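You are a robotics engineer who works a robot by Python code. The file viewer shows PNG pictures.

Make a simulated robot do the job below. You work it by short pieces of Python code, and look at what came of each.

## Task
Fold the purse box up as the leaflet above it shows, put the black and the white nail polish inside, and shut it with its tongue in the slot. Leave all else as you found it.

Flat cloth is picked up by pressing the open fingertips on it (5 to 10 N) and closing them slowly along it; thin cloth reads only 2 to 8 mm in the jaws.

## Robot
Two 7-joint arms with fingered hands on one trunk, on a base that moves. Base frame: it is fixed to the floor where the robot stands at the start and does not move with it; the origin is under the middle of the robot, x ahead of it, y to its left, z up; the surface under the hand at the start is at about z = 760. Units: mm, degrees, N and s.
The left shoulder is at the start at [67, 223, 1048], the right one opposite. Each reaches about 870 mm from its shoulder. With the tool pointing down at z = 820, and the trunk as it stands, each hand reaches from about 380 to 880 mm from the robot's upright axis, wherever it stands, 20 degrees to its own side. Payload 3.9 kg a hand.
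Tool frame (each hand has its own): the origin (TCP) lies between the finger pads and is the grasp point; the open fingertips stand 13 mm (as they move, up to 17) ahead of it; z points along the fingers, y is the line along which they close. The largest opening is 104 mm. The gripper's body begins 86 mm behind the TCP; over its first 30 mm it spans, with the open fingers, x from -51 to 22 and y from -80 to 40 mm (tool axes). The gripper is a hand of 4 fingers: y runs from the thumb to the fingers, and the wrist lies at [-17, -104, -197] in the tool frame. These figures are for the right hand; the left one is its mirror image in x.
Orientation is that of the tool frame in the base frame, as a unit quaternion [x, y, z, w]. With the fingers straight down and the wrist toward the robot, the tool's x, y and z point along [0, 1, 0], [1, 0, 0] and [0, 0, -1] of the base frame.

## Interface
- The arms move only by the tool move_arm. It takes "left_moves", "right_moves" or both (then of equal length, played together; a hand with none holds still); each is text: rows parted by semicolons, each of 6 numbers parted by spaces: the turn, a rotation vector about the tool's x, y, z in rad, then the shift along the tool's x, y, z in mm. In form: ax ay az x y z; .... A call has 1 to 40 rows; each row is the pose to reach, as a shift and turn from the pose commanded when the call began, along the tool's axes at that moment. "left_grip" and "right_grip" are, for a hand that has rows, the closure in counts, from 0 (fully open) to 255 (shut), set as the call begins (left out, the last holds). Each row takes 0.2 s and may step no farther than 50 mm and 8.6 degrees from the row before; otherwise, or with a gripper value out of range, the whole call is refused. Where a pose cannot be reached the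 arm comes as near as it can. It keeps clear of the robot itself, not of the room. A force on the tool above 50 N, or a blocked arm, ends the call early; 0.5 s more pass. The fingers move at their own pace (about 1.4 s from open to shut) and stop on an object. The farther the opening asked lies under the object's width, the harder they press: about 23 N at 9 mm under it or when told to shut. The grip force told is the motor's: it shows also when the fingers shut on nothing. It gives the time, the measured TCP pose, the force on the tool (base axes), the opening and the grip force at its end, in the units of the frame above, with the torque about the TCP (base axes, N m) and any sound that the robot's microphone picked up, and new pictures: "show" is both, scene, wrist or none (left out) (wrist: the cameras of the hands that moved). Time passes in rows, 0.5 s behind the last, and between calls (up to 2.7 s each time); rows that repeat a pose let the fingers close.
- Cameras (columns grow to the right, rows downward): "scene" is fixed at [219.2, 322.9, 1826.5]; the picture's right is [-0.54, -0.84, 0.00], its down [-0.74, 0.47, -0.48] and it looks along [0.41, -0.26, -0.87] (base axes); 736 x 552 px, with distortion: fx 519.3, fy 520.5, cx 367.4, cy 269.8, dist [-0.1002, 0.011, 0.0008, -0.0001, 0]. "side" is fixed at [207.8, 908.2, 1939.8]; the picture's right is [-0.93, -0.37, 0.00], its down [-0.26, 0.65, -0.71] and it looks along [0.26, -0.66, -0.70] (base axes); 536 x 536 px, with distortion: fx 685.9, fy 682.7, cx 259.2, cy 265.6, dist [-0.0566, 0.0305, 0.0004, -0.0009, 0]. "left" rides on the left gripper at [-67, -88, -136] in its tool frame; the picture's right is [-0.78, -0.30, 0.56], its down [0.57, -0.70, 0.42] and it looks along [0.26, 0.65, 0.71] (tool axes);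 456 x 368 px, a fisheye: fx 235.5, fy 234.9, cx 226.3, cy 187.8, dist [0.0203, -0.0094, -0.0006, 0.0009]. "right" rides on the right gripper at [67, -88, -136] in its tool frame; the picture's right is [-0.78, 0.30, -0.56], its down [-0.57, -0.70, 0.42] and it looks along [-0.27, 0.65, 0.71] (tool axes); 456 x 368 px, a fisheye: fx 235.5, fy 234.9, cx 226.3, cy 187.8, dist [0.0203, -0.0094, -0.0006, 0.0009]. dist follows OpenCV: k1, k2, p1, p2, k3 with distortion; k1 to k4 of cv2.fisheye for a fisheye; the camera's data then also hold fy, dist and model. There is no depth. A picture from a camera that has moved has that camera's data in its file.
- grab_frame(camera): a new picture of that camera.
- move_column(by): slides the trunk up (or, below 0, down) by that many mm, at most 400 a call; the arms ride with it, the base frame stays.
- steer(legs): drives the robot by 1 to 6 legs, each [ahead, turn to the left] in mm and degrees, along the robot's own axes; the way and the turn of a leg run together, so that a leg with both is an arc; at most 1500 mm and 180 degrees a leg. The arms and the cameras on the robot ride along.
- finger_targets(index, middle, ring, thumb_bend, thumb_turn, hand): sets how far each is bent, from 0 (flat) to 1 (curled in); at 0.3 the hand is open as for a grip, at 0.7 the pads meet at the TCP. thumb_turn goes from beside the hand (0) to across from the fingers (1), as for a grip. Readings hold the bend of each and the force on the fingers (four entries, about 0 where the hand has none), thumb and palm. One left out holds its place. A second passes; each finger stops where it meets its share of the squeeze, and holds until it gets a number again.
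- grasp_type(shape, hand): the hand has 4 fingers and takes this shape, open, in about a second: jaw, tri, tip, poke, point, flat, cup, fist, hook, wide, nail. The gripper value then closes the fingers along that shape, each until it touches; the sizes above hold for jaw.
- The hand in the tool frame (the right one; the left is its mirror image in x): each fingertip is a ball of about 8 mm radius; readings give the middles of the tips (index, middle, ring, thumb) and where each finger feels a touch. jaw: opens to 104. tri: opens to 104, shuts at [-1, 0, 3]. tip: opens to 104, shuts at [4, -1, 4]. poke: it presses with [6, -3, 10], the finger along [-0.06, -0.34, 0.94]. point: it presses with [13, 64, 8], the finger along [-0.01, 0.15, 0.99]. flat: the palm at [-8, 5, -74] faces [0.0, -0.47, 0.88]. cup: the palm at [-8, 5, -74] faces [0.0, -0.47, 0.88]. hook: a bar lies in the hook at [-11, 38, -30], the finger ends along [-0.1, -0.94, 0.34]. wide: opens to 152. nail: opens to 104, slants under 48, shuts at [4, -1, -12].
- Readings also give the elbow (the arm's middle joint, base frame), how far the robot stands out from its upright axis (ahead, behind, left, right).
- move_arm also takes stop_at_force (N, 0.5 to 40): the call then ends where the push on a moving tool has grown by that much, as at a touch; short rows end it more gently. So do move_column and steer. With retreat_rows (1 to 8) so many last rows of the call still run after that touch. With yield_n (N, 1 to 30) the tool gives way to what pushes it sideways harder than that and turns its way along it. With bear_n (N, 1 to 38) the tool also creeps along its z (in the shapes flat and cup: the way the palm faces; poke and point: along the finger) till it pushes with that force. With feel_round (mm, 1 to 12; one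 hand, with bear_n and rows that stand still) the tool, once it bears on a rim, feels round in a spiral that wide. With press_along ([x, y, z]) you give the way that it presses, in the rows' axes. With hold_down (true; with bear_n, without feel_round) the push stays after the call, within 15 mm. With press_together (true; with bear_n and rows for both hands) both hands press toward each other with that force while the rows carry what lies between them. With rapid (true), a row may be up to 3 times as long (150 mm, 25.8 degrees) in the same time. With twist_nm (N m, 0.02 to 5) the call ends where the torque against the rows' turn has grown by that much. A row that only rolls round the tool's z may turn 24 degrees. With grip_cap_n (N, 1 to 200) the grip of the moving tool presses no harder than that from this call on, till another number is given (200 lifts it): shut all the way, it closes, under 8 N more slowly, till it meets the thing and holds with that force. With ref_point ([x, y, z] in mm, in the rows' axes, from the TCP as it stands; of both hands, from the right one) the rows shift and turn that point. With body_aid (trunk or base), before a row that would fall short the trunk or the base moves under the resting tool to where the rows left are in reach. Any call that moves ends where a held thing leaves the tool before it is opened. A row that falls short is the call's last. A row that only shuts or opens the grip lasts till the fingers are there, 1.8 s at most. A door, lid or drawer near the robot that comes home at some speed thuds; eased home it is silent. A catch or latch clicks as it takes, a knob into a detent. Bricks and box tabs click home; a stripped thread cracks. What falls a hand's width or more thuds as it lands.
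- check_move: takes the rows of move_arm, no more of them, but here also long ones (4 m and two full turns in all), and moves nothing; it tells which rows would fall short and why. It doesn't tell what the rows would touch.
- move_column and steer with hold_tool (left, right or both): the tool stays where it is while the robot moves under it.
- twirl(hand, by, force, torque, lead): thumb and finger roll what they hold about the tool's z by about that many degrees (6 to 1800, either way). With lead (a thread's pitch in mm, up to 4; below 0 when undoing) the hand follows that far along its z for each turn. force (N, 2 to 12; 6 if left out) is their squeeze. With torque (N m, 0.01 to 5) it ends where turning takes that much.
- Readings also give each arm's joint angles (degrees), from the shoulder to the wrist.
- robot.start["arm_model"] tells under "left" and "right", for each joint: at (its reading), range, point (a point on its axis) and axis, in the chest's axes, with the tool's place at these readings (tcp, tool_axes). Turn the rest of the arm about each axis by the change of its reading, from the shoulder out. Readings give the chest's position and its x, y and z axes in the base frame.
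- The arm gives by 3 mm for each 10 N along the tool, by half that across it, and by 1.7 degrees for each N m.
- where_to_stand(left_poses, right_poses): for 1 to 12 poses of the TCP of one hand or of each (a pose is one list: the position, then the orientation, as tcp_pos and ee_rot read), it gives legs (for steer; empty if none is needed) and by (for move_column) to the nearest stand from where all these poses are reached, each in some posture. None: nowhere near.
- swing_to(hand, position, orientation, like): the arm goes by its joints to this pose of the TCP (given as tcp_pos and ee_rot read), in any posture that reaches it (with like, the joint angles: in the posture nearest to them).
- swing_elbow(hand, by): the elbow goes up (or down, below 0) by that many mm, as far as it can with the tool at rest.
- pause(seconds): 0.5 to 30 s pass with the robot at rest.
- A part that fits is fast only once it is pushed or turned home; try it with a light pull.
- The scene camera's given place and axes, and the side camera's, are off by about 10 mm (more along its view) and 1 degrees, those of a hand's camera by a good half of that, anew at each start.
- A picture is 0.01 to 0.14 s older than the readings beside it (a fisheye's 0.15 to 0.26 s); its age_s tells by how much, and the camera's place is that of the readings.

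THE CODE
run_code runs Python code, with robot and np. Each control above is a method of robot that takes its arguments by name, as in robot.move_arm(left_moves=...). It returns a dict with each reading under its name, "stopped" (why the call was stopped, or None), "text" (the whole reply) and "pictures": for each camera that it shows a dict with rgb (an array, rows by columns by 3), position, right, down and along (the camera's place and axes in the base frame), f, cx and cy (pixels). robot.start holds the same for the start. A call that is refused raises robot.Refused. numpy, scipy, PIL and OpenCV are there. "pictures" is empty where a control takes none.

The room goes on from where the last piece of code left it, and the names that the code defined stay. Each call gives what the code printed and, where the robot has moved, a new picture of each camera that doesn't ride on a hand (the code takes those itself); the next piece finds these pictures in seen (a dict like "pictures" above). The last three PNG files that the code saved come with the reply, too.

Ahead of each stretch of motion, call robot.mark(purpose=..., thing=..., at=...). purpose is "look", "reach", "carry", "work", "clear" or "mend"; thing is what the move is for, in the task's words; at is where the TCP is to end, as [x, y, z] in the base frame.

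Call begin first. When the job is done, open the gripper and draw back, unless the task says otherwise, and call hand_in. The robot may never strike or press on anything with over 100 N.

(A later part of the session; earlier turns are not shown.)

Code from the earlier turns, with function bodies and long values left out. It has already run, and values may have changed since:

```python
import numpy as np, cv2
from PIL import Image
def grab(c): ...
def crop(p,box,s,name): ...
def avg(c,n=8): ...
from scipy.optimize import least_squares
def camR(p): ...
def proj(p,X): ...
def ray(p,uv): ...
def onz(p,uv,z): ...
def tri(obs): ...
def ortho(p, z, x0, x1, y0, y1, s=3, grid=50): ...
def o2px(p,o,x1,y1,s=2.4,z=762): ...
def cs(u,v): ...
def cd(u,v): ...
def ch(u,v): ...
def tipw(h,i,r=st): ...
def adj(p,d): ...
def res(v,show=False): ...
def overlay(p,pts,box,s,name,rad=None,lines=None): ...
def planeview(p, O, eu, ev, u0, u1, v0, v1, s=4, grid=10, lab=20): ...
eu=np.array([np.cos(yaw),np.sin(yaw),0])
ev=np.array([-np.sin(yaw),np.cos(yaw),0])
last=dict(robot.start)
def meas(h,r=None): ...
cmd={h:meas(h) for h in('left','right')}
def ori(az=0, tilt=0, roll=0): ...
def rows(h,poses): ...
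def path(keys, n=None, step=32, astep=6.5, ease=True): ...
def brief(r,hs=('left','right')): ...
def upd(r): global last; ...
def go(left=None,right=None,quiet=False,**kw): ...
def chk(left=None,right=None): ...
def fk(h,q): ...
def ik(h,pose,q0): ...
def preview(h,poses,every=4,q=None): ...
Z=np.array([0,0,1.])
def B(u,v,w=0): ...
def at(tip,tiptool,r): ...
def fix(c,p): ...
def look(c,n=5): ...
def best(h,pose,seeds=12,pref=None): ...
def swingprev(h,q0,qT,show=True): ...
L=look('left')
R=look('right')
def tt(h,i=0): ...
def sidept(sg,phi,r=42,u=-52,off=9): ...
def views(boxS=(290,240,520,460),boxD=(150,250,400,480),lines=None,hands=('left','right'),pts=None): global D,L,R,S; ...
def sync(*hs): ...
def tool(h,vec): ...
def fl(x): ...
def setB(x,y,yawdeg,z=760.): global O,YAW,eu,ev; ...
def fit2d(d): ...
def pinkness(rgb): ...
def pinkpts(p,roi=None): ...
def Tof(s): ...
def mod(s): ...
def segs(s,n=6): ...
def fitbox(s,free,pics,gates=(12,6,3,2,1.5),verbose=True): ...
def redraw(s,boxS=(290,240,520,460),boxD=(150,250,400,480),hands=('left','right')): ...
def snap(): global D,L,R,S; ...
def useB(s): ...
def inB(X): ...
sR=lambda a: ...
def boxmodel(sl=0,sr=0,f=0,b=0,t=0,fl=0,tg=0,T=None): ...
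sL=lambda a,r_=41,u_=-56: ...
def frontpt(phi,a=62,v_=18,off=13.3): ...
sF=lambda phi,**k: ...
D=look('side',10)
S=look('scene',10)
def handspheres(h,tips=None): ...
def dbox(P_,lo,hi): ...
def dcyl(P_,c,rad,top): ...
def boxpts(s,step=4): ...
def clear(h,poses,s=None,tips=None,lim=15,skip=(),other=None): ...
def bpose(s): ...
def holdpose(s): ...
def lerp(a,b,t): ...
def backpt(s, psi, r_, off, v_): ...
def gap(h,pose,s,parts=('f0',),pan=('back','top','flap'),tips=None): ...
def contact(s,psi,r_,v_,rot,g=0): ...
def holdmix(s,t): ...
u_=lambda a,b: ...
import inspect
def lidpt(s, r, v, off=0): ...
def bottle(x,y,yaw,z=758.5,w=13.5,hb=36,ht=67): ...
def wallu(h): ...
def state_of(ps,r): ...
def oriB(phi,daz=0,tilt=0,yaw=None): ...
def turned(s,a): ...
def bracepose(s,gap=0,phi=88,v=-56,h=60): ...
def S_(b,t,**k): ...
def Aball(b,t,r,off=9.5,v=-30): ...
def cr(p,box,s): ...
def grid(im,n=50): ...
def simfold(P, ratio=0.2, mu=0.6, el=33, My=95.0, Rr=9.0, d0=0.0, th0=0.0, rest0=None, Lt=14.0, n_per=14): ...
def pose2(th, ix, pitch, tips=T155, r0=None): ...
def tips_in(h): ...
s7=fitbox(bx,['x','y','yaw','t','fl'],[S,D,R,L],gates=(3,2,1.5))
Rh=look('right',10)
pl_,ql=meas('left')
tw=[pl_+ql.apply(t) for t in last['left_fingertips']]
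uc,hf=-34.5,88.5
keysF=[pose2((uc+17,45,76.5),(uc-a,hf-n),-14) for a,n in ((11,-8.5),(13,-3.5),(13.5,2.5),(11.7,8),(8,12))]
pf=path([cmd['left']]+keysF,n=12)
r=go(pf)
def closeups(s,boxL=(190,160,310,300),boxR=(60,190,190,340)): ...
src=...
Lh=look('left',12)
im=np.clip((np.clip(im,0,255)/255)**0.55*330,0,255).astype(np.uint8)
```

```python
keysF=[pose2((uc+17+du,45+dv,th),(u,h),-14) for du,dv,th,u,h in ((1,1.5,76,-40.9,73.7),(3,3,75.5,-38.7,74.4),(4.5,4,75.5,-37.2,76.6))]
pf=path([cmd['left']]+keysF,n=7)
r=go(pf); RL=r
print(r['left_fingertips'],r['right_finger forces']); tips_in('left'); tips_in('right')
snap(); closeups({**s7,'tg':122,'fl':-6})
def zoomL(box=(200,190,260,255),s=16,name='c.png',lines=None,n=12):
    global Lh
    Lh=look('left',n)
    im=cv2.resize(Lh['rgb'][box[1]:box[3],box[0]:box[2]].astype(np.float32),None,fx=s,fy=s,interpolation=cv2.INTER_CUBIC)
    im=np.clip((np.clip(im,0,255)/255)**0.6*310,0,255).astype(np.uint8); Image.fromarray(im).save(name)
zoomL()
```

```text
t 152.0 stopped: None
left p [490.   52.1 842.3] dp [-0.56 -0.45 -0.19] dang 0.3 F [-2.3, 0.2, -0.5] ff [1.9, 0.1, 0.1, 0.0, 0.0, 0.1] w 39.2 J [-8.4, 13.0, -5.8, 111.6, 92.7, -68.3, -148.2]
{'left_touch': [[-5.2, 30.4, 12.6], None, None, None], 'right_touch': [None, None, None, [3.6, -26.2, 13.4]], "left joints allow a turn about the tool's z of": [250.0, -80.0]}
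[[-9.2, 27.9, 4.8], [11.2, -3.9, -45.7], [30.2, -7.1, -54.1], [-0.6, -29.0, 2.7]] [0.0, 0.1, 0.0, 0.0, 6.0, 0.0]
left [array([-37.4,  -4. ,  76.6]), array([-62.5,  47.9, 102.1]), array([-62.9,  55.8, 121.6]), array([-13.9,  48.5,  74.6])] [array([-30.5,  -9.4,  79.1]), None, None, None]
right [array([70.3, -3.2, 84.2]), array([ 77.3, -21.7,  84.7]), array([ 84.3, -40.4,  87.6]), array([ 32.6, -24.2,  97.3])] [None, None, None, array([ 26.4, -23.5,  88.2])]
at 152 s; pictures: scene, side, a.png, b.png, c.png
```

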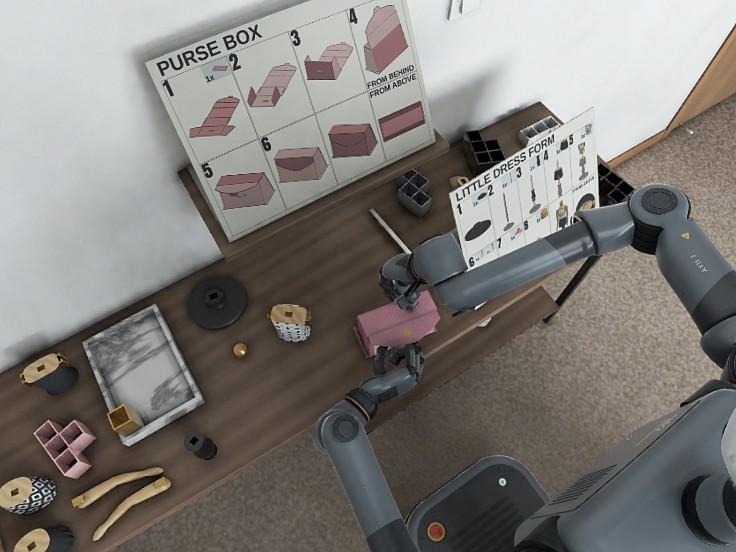

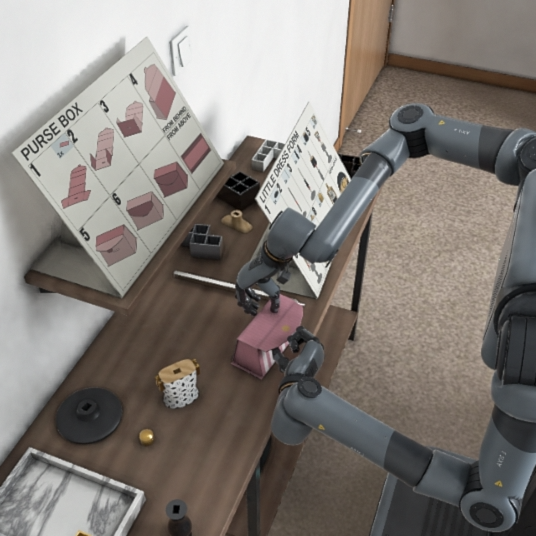

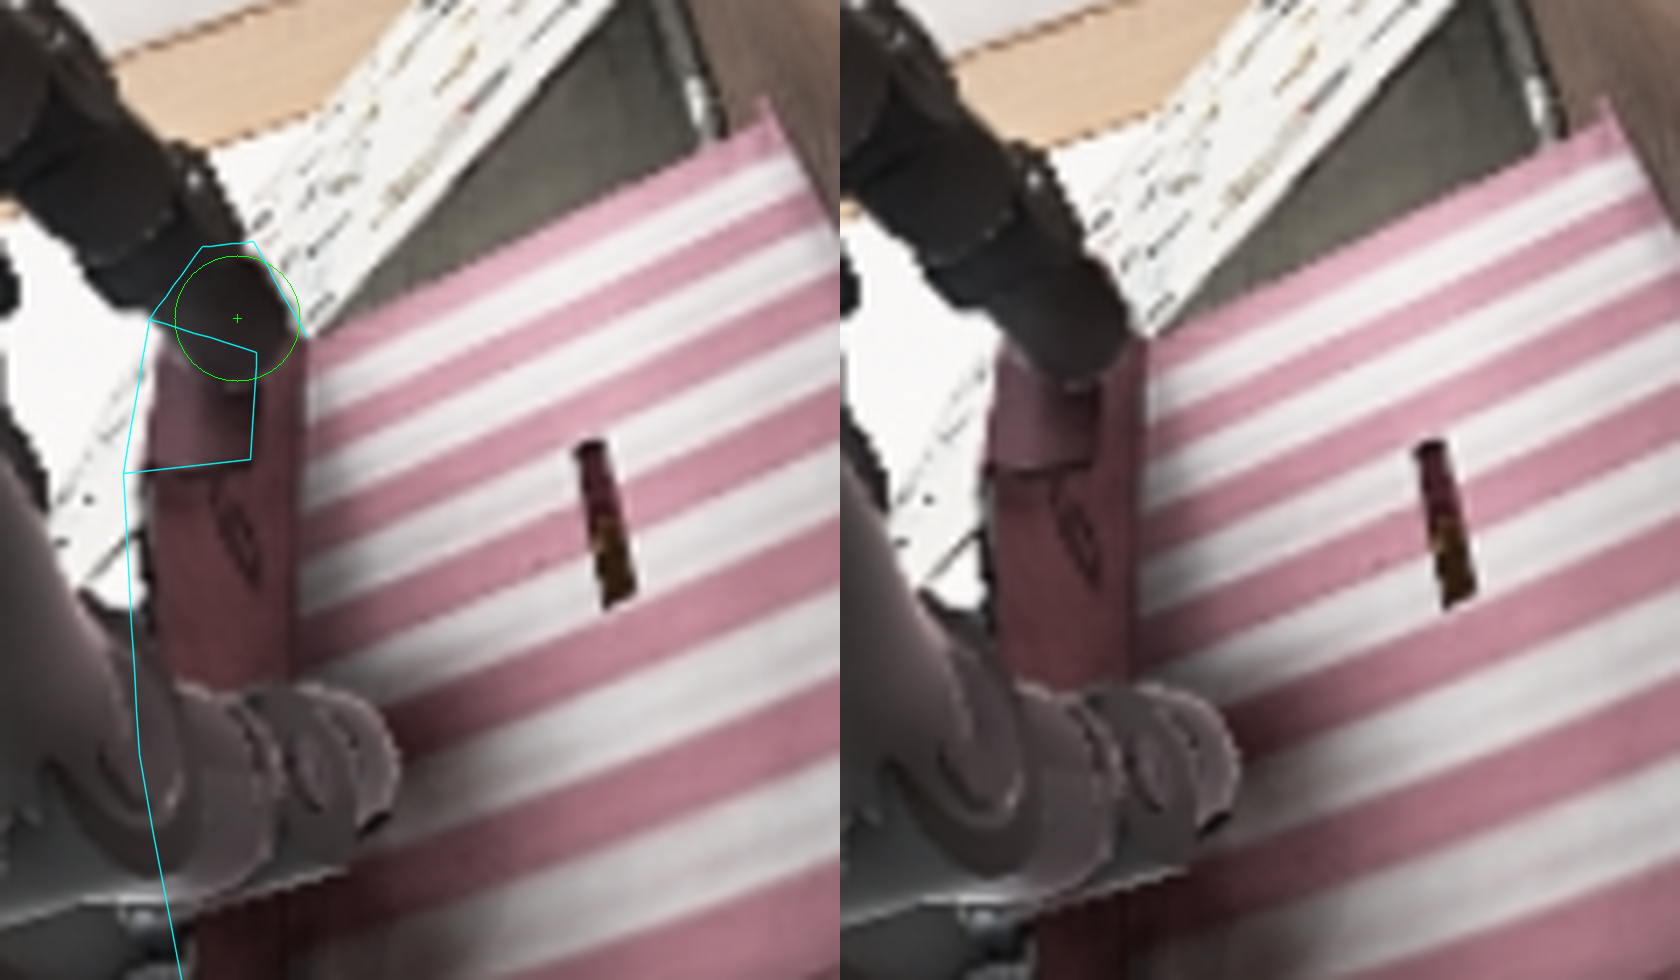

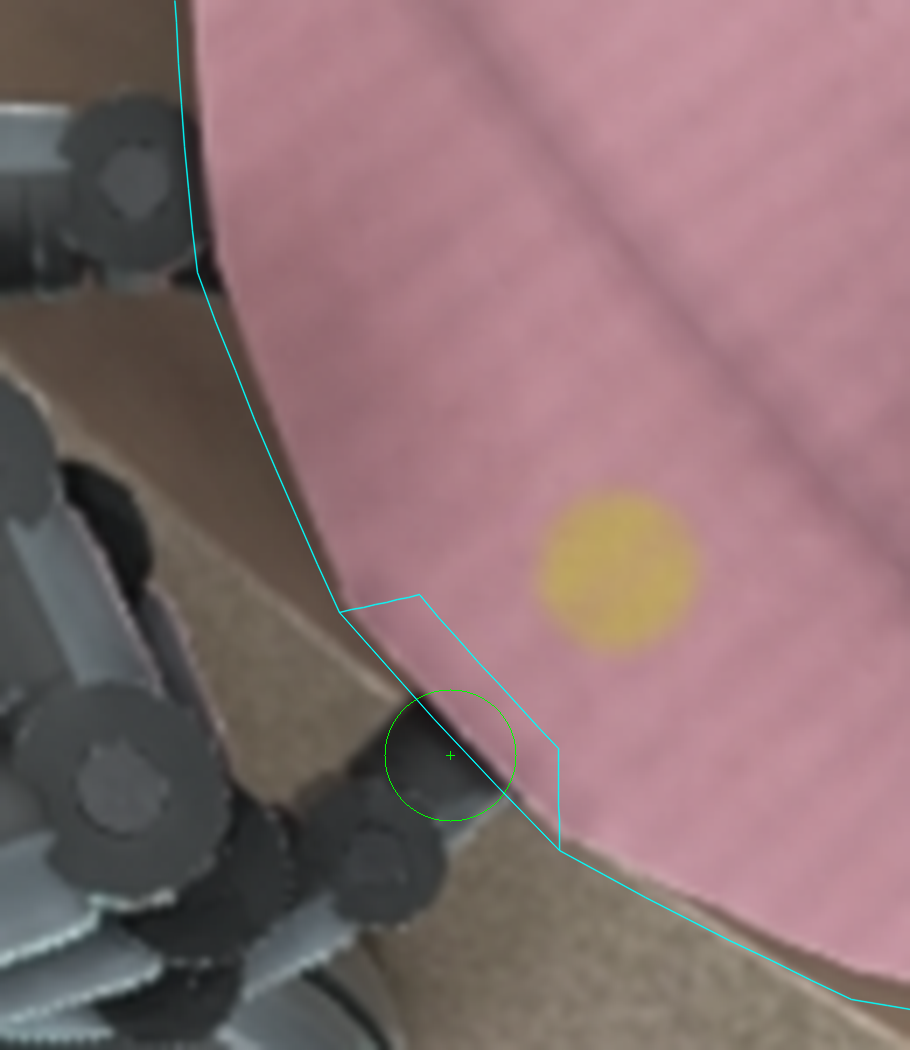

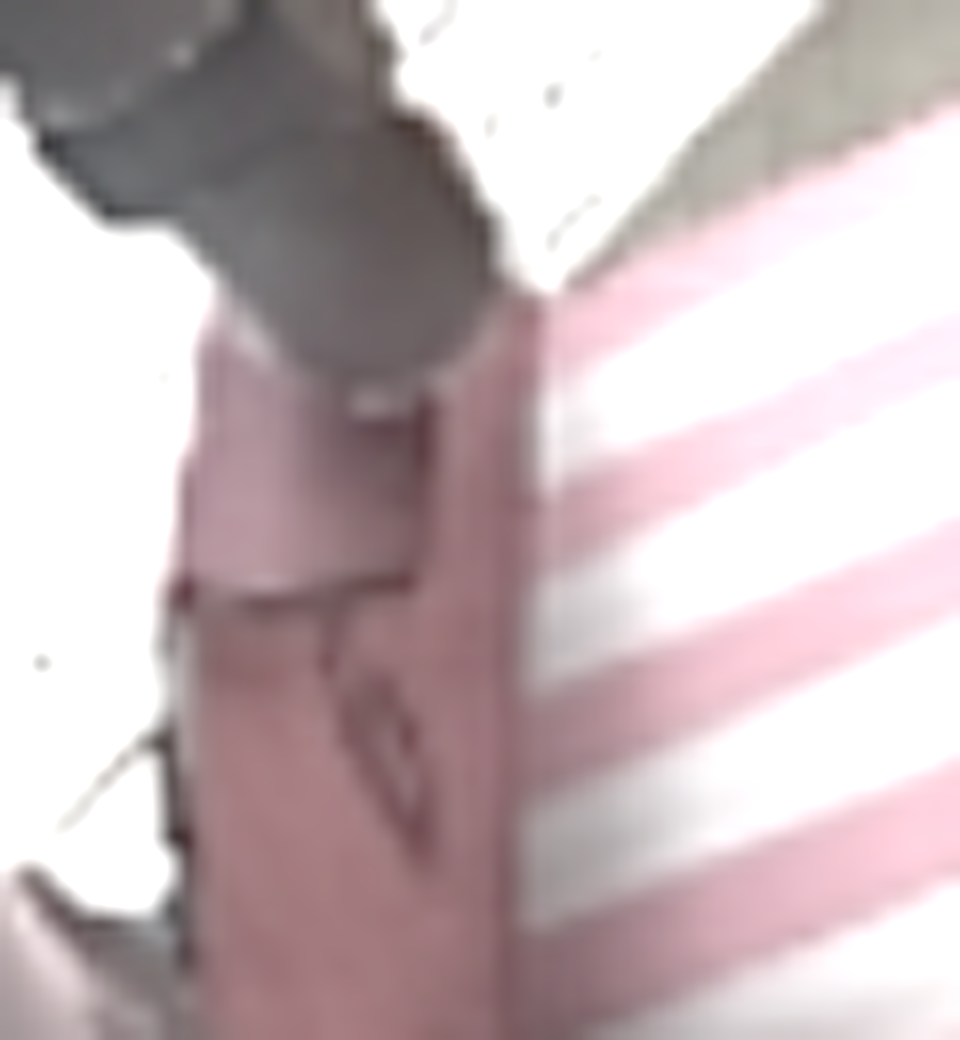

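```python
def onv(p,uv,v):
    d=ray(p,np.array(uv,float)); o=p['position']; t=(v-inB(o)[1])/(d@ev); return o+d*t
def tong(p,root,tip,vr=15.8):
    Rt=onv(p,root,vr); print('root',np.round(inB(Rt),1))
    for Lt,dv in ((13,4),(13,5),(13.5,4.5),(14,5)):
        th=np.arange(40,230,.5); Q=Rt+Lt*(-np.cos(np.radians(th))[:,None]*eu-np.sin(np.radians(th))[:,None]*Z)-dv*ev
        e=np.linalg.norm(proj(p,Q)-tip,axis=1); print(Lt,dv,'abs angle',th[e.argmin()],'err %.1f'%e.min())
    Tp=onv(p,tip,vr-4.3); d=inB(Tp)-inB(Rt); print('direct',np.round(d,1),np.degrees(np.arctan2(-d[2],-d[0])))
zp=lambda x,y,box=(200,190),s=16:np.array([box[0]+x/s-.5,box[1]+y/s-.5])
tong(Lh,zp(180,598),zp(418,585))
s8=fitbox({**s7,'fl':-2},['x','y','yaw','fl'],[S,D,R],gates=(2,1.5))
print(inB(lidpt(s8,47.5,0)))
```

```text
root [-33.5  15.8  88. ]
13 4 abs angle 122.5 err 1.7
13 5 abs angle 126.5 err 1.5
13.5 4.5 abs angle 125.0 err 2.2
14 5 abs angle 127.0 err 2.7
direct [ 6.4 -4.3 -9.8] 122.96856882354471
{'x': 513.9, 'y': 23.9, 'yaw': -10.9, 'fl': 0.9} [('scene', 109), ('side', 123), ('right', 397)]
[11.42  0.   87.22]
at 152 s; pictures: none, as the robot has not moved
```

```python
z7=lambda x,y:np.array([190+x/7-.5,160+y/7-.5])
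for nm,uv,v in (('R top',z7(575,448),-16.3),('R bot',z7(604,437),-16.3),('L top',z7(604,610),16.3),('L bot',z7(637,595),16.3),('wall R top',z7(309,338),-74),('wall R bot',z7(778,118),-74)):
    print(nm,np.round(inB(onv(L,uv,v)),1))
crop(Lh,(195,190,370,368),6,'a.png')
Rh=look('right',10)
im=planeview(Rh,B(0,0,89.5),eu,ev,-50,75,-95,95,s=7,grid=10,lab=10); Image.fromarray(im).save('b.png')
```

```text
R top [  5.7 -16.3  45.6]
R bot [  5.4 -16.3  41.4]
L top [ 5.2 16.3 45.9]
L bot [ 4.4 16.3 41.6]
wall R top [ 11.7 -74.   86.8]
wall R bot [ -0.3 -74.    0.8]
at 152 s; pictures: a.png, b.png
```

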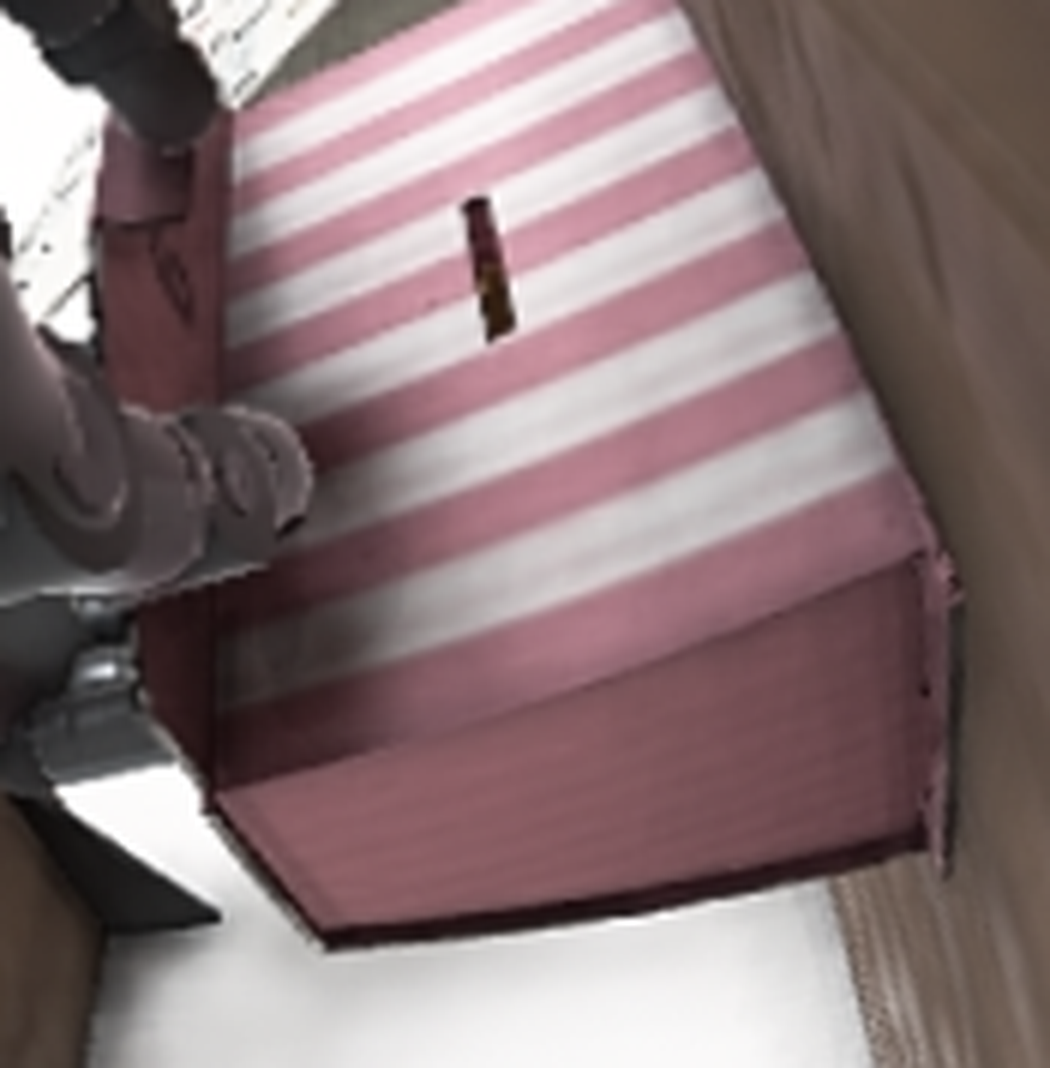

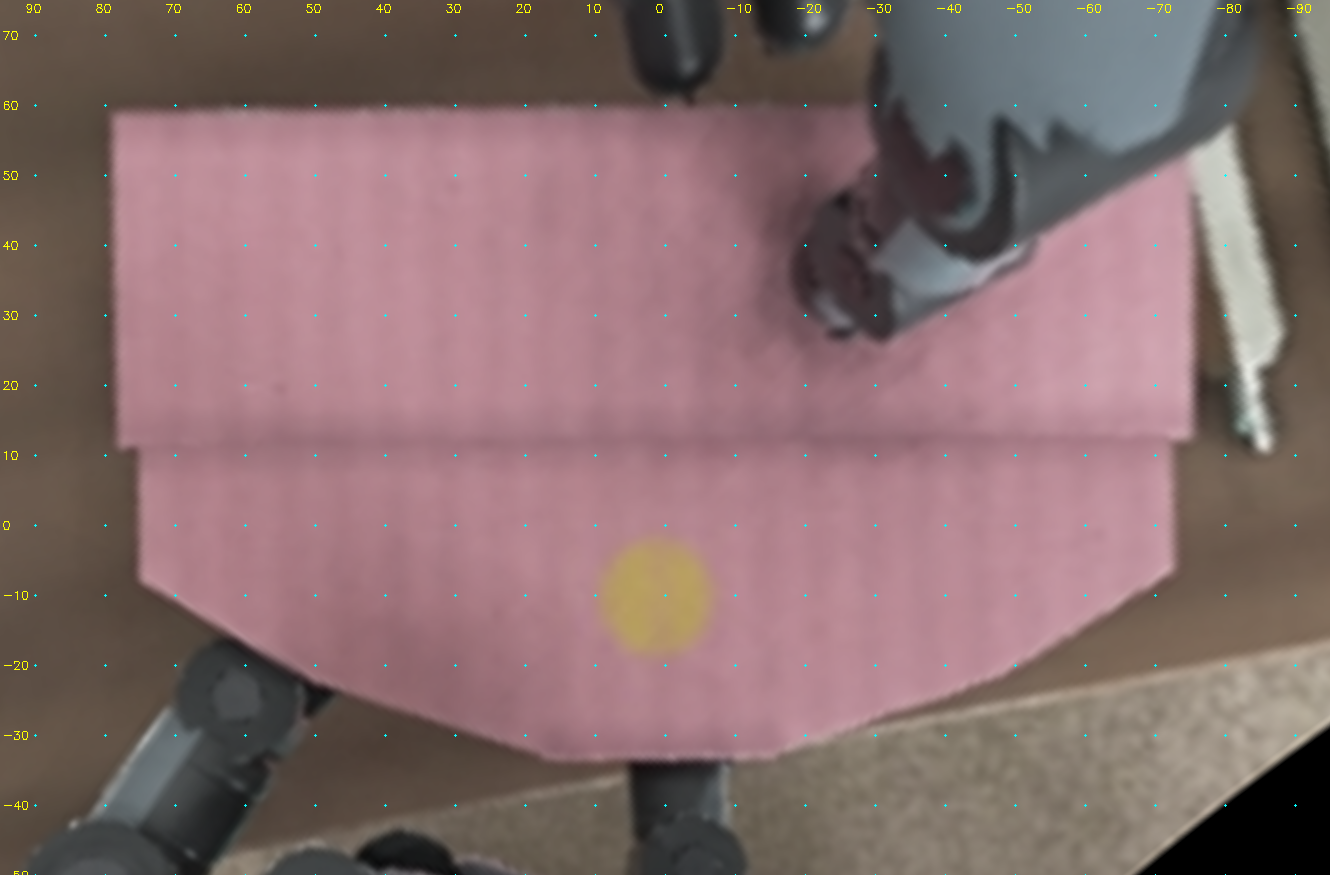

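```python
c0=cmd['left']
k1=(c0[0]+eu*1.3+Z*0.5,c0[1])
pf=[k1,k1]+path([k1,(c0[0]-eu*8-Z*1.5,c0[1]),(c0[0]-eu*17-Z*1,c0[1])],n=4)
r=go(pf); RL=r
tips_in('left'); tips_in('right')
snap(); closeups({**s8,'tg':93,'fl':0},boxL=(190,160,310,300))
zoomL((205,200,265,265))
```

```text
t 153.7 stopped: None
left p [474.9  56.5 843.5] dp [0.99 0.57 2.01] dang 0.3 F [-0.5, 0.2, 0.0] ff [0.1, 0.0, 0.1, 0.0, 0.0, 0.0] w 38.8 J [-11.5, 13.4, -5.7, 114.4, 93.1, -68.5, -148.5]
{'right_touch': [None, None, None, [4.3, -27.3, 12.8]], "left joints allow a turn about the tool's z of": [250.0, -80.0]}
left [array([-52.3,  -1.7,  78. ]), array([-78.2,  49.2, 103.3]), array([-78.6,  57.1, 122.8]), array([-29.6,  49.8,  75.8])] []
right [array([70.3, -2.8, 84.1]), array([ 77.3, -21.3,  84.6]), array([ 84.3, -40. ,  87.5]), array([ 32.6, -23.7,  97.2])] [None, None, None, array([ 25.3, -22.7,  89. ])]
at 154 s; pictures: scene, side, a.png, b.png, c.png
```

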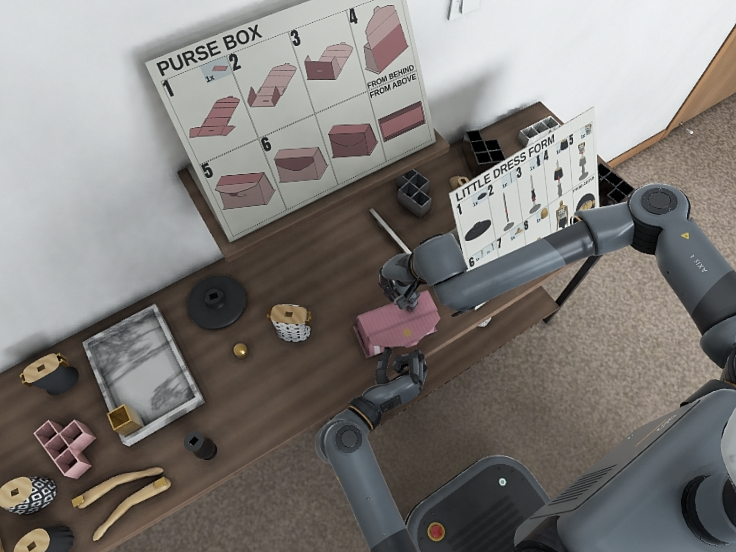

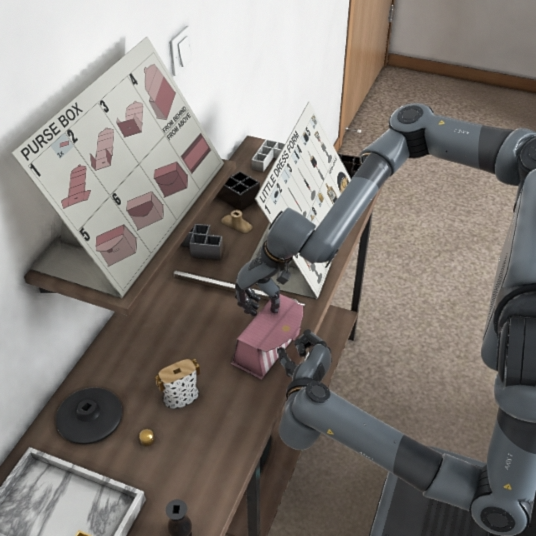

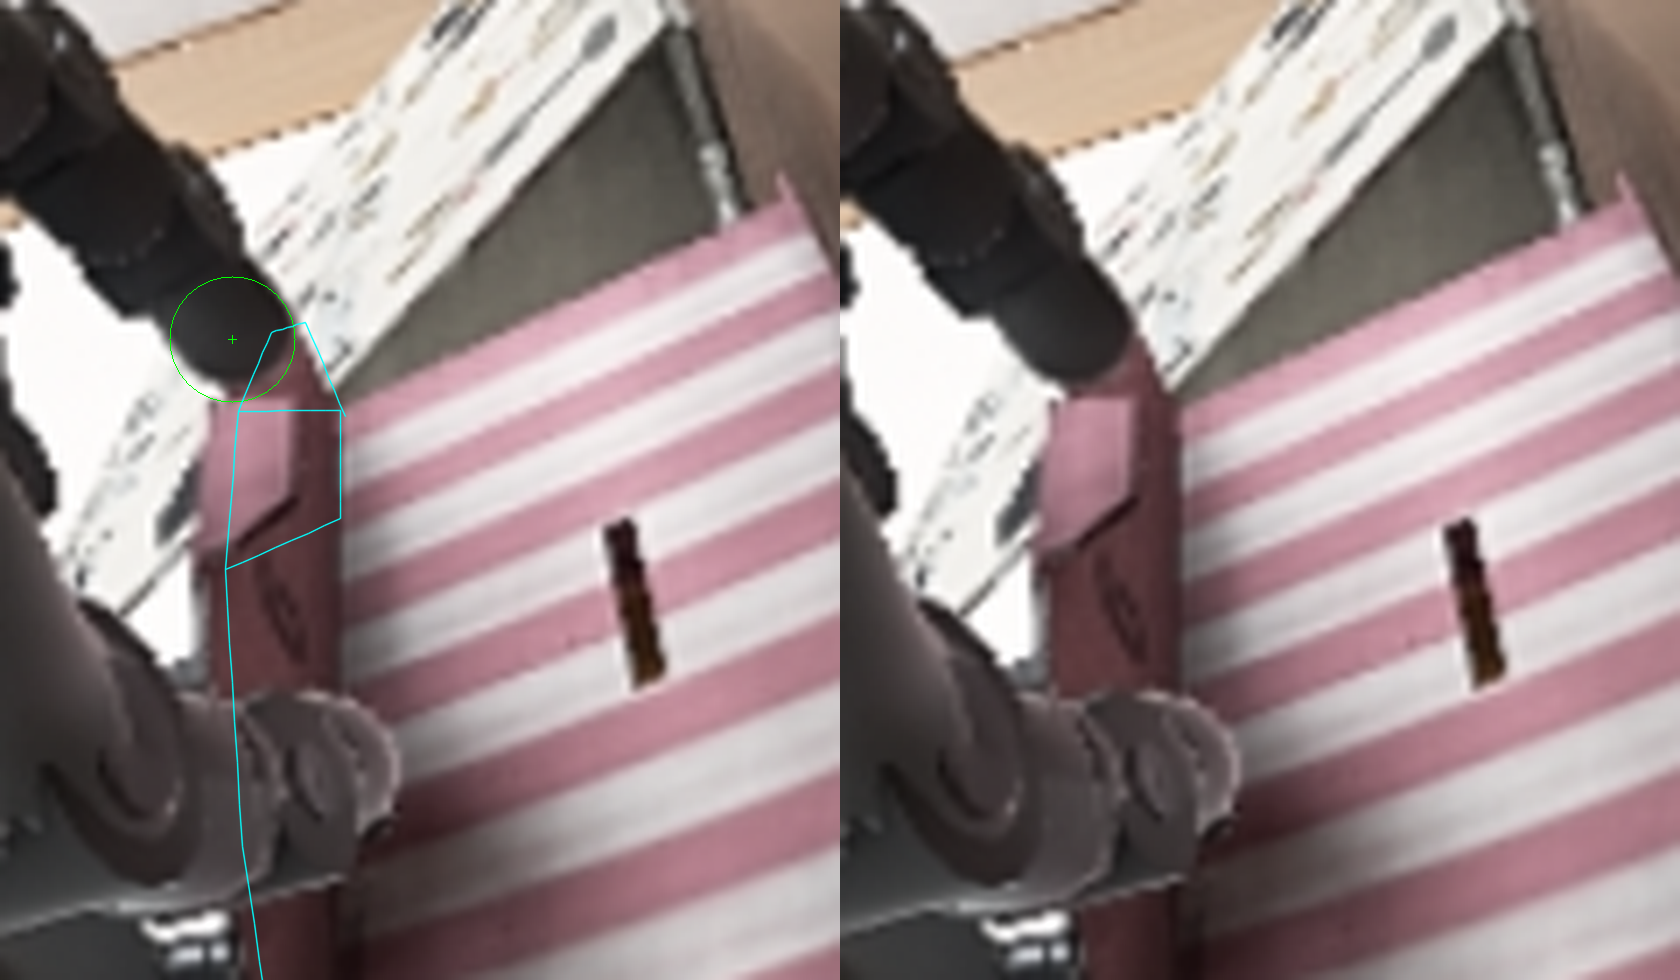

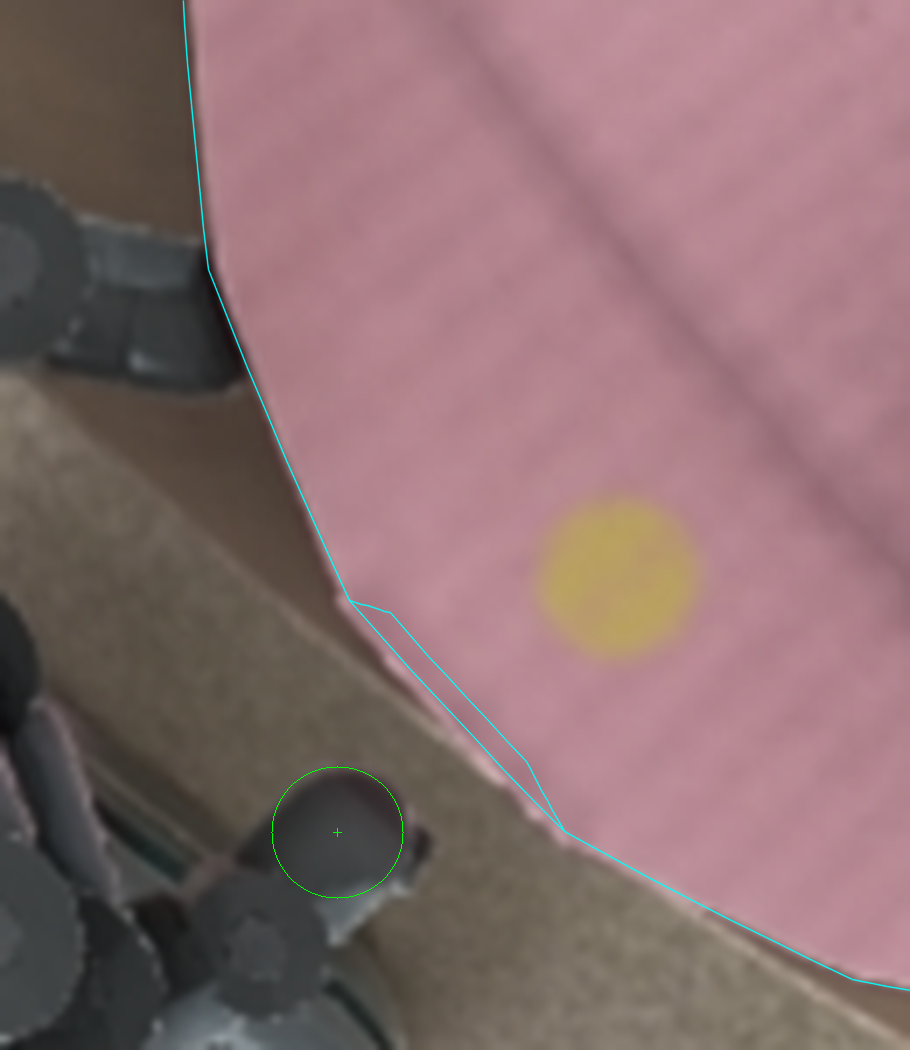

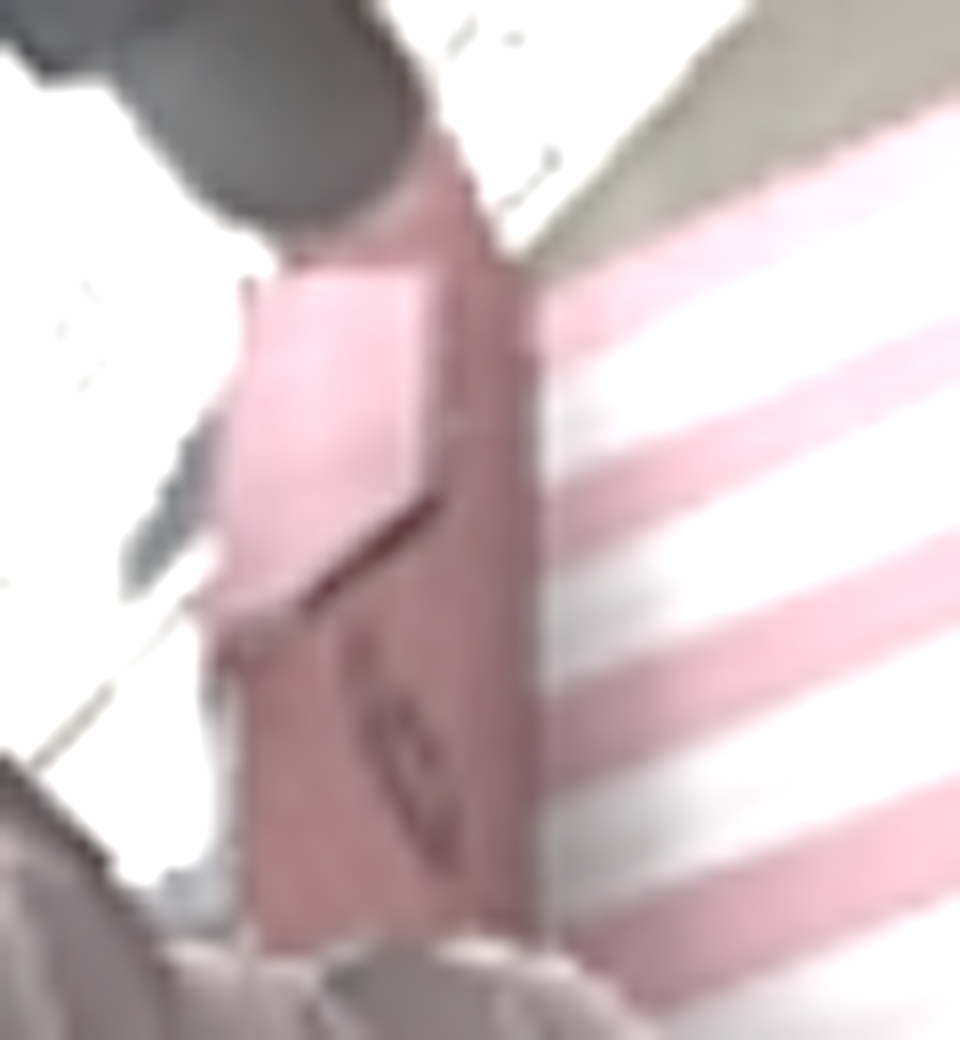

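```python
zp2=lambda x,y:zp(x,y,(205,200))
def fittongue(p,C,vc=0.5):
    def P(x):
        u,h,Lt,th,w1,w0=x; e=np.array([-np.cos(np.radians(th)),-np.sin(np.radians(th))])*Lt
        return np.array([B(u,vc-w0,h),B(u+e[0],vc-w1,h+e[1]),B(u+e[0],vc+w1,h+e[1]),B(u,vc+w0,h)])
    so=least_squares(lambda x:np.r_[(proj(p,P(x))-C).ravel(),(x[5]-16)*.5],[-34,88,13,90,11,16]); return np.round(so.x,1),np.round(so.fun,1)
C=np.array([zp2(250,278),zp2(440,268),zp2(437,490),zp2(205,628)])
print(fittongue(Lh,C))
for nm,uv,v in (('R top',z7(605,528),-15.8),('R bot',z7(633,517),-15.8),('L top',z7(636,690),16.8),('L bot',z7(667,675),16.8),('wall R top',z7(343,410),-73.5),('flap R corner',z7(296,335),-73.5)):
    print(nm,np.round(inB(onv(L,uv,v)),1))
Rh=look('right',10)
im=planeview(Rh,B(0,0,89.5),eu,ev,-50,25,-45,45,s=12,grid=5,lab=10); Image.fromarray(im).save('b.png')
```

```text
(array([-36.1,  88.2,  12.4,  88.3,   9.8,  15.5]), array([-0.4, -0.1,  0.1,  0. , -0.1, -0. ,  0.3,  0.1, -0.3]))
R top [  4.9 -15.8  45.5]
R bot [  4.4 -15.8  41.2]
L top [ 4.1 16.8 45.7]
L bot [ 3.  16.8 41.4]
wall R top [ 11.9 -73.5  86.9]
flap R corner [ -5.9 -73.5  88.9]
at 154 s; pictures: b.png
```

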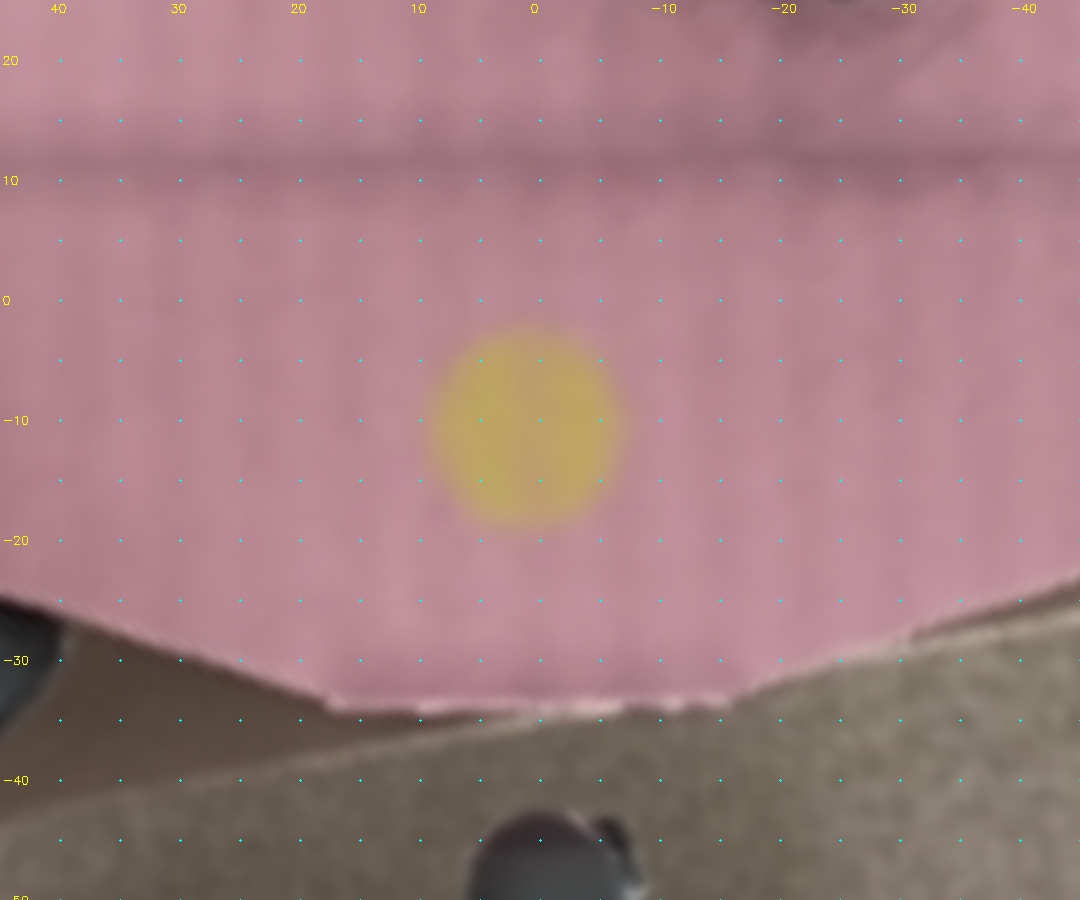

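```python
k2=(k1[0]+eu*2.1+Z*0.6,k1[1])
pf=path([cmd['left'],(k1[0]-eu*7-Z*1.8,k1[1]),(k1[0]-eu*2-Z*1,k1[1]),k2],n=6)+[k2,k2]+path([k2,(c0[0]-eu*8-Z*0.5,c0[1]),(c0[0]-eu*19+Z*1,c0[1])],n=4)
r=go(pf); RL=r
tips_in('left'); tips_in('right')
snap()
zoomL((205,200,265,265))
Rh=look('right',10)
im=planeview(Rh,B(0,0,89.5),eu,ev,-50,75,-95,95,s=7,grid=10,lab=10); Image.fromarray(im).save('b.png')
crop(Lh,(190,160,310,300),7,'a.png')
```

```text
t 156.5 stopped: None
left p [470.6  55.2 844.8] dp [-1.35 -1.13  1.31] dang 0.4 F [-0.8, 0.8, -0.2] ff [0.1, 0.0, 0.1, 0.1, 0.1, 0.0] w 40.4 J [-12.0, 13.6, -5.9, 115.2, 93.0, -68.3, -148.3]
{'right_touch': [None, None, None, [3.1, -27.1, 12.5]], "left joints allow a turn about the tool's z of": [250.0, -80.0]}
left [array([-56.8,  -4.2,  78.9]), array([-82.2,  47. , 104.6]), array([-82.7,  54.8, 124.1]), array([-33.6,  47.7,  77.2])] []
right [array([70. , -3. , 84.1]), array([ 77. , -21.5,  84.6]), array([ 84.1, -40.1,  87.5]), array([ 32.4, -23.9,  97.2])] [None, None, None, array([ 25.7, -24. ,  89.2])]
at 157 s; pictures: scene, side, c.png, b.png, a.png
```

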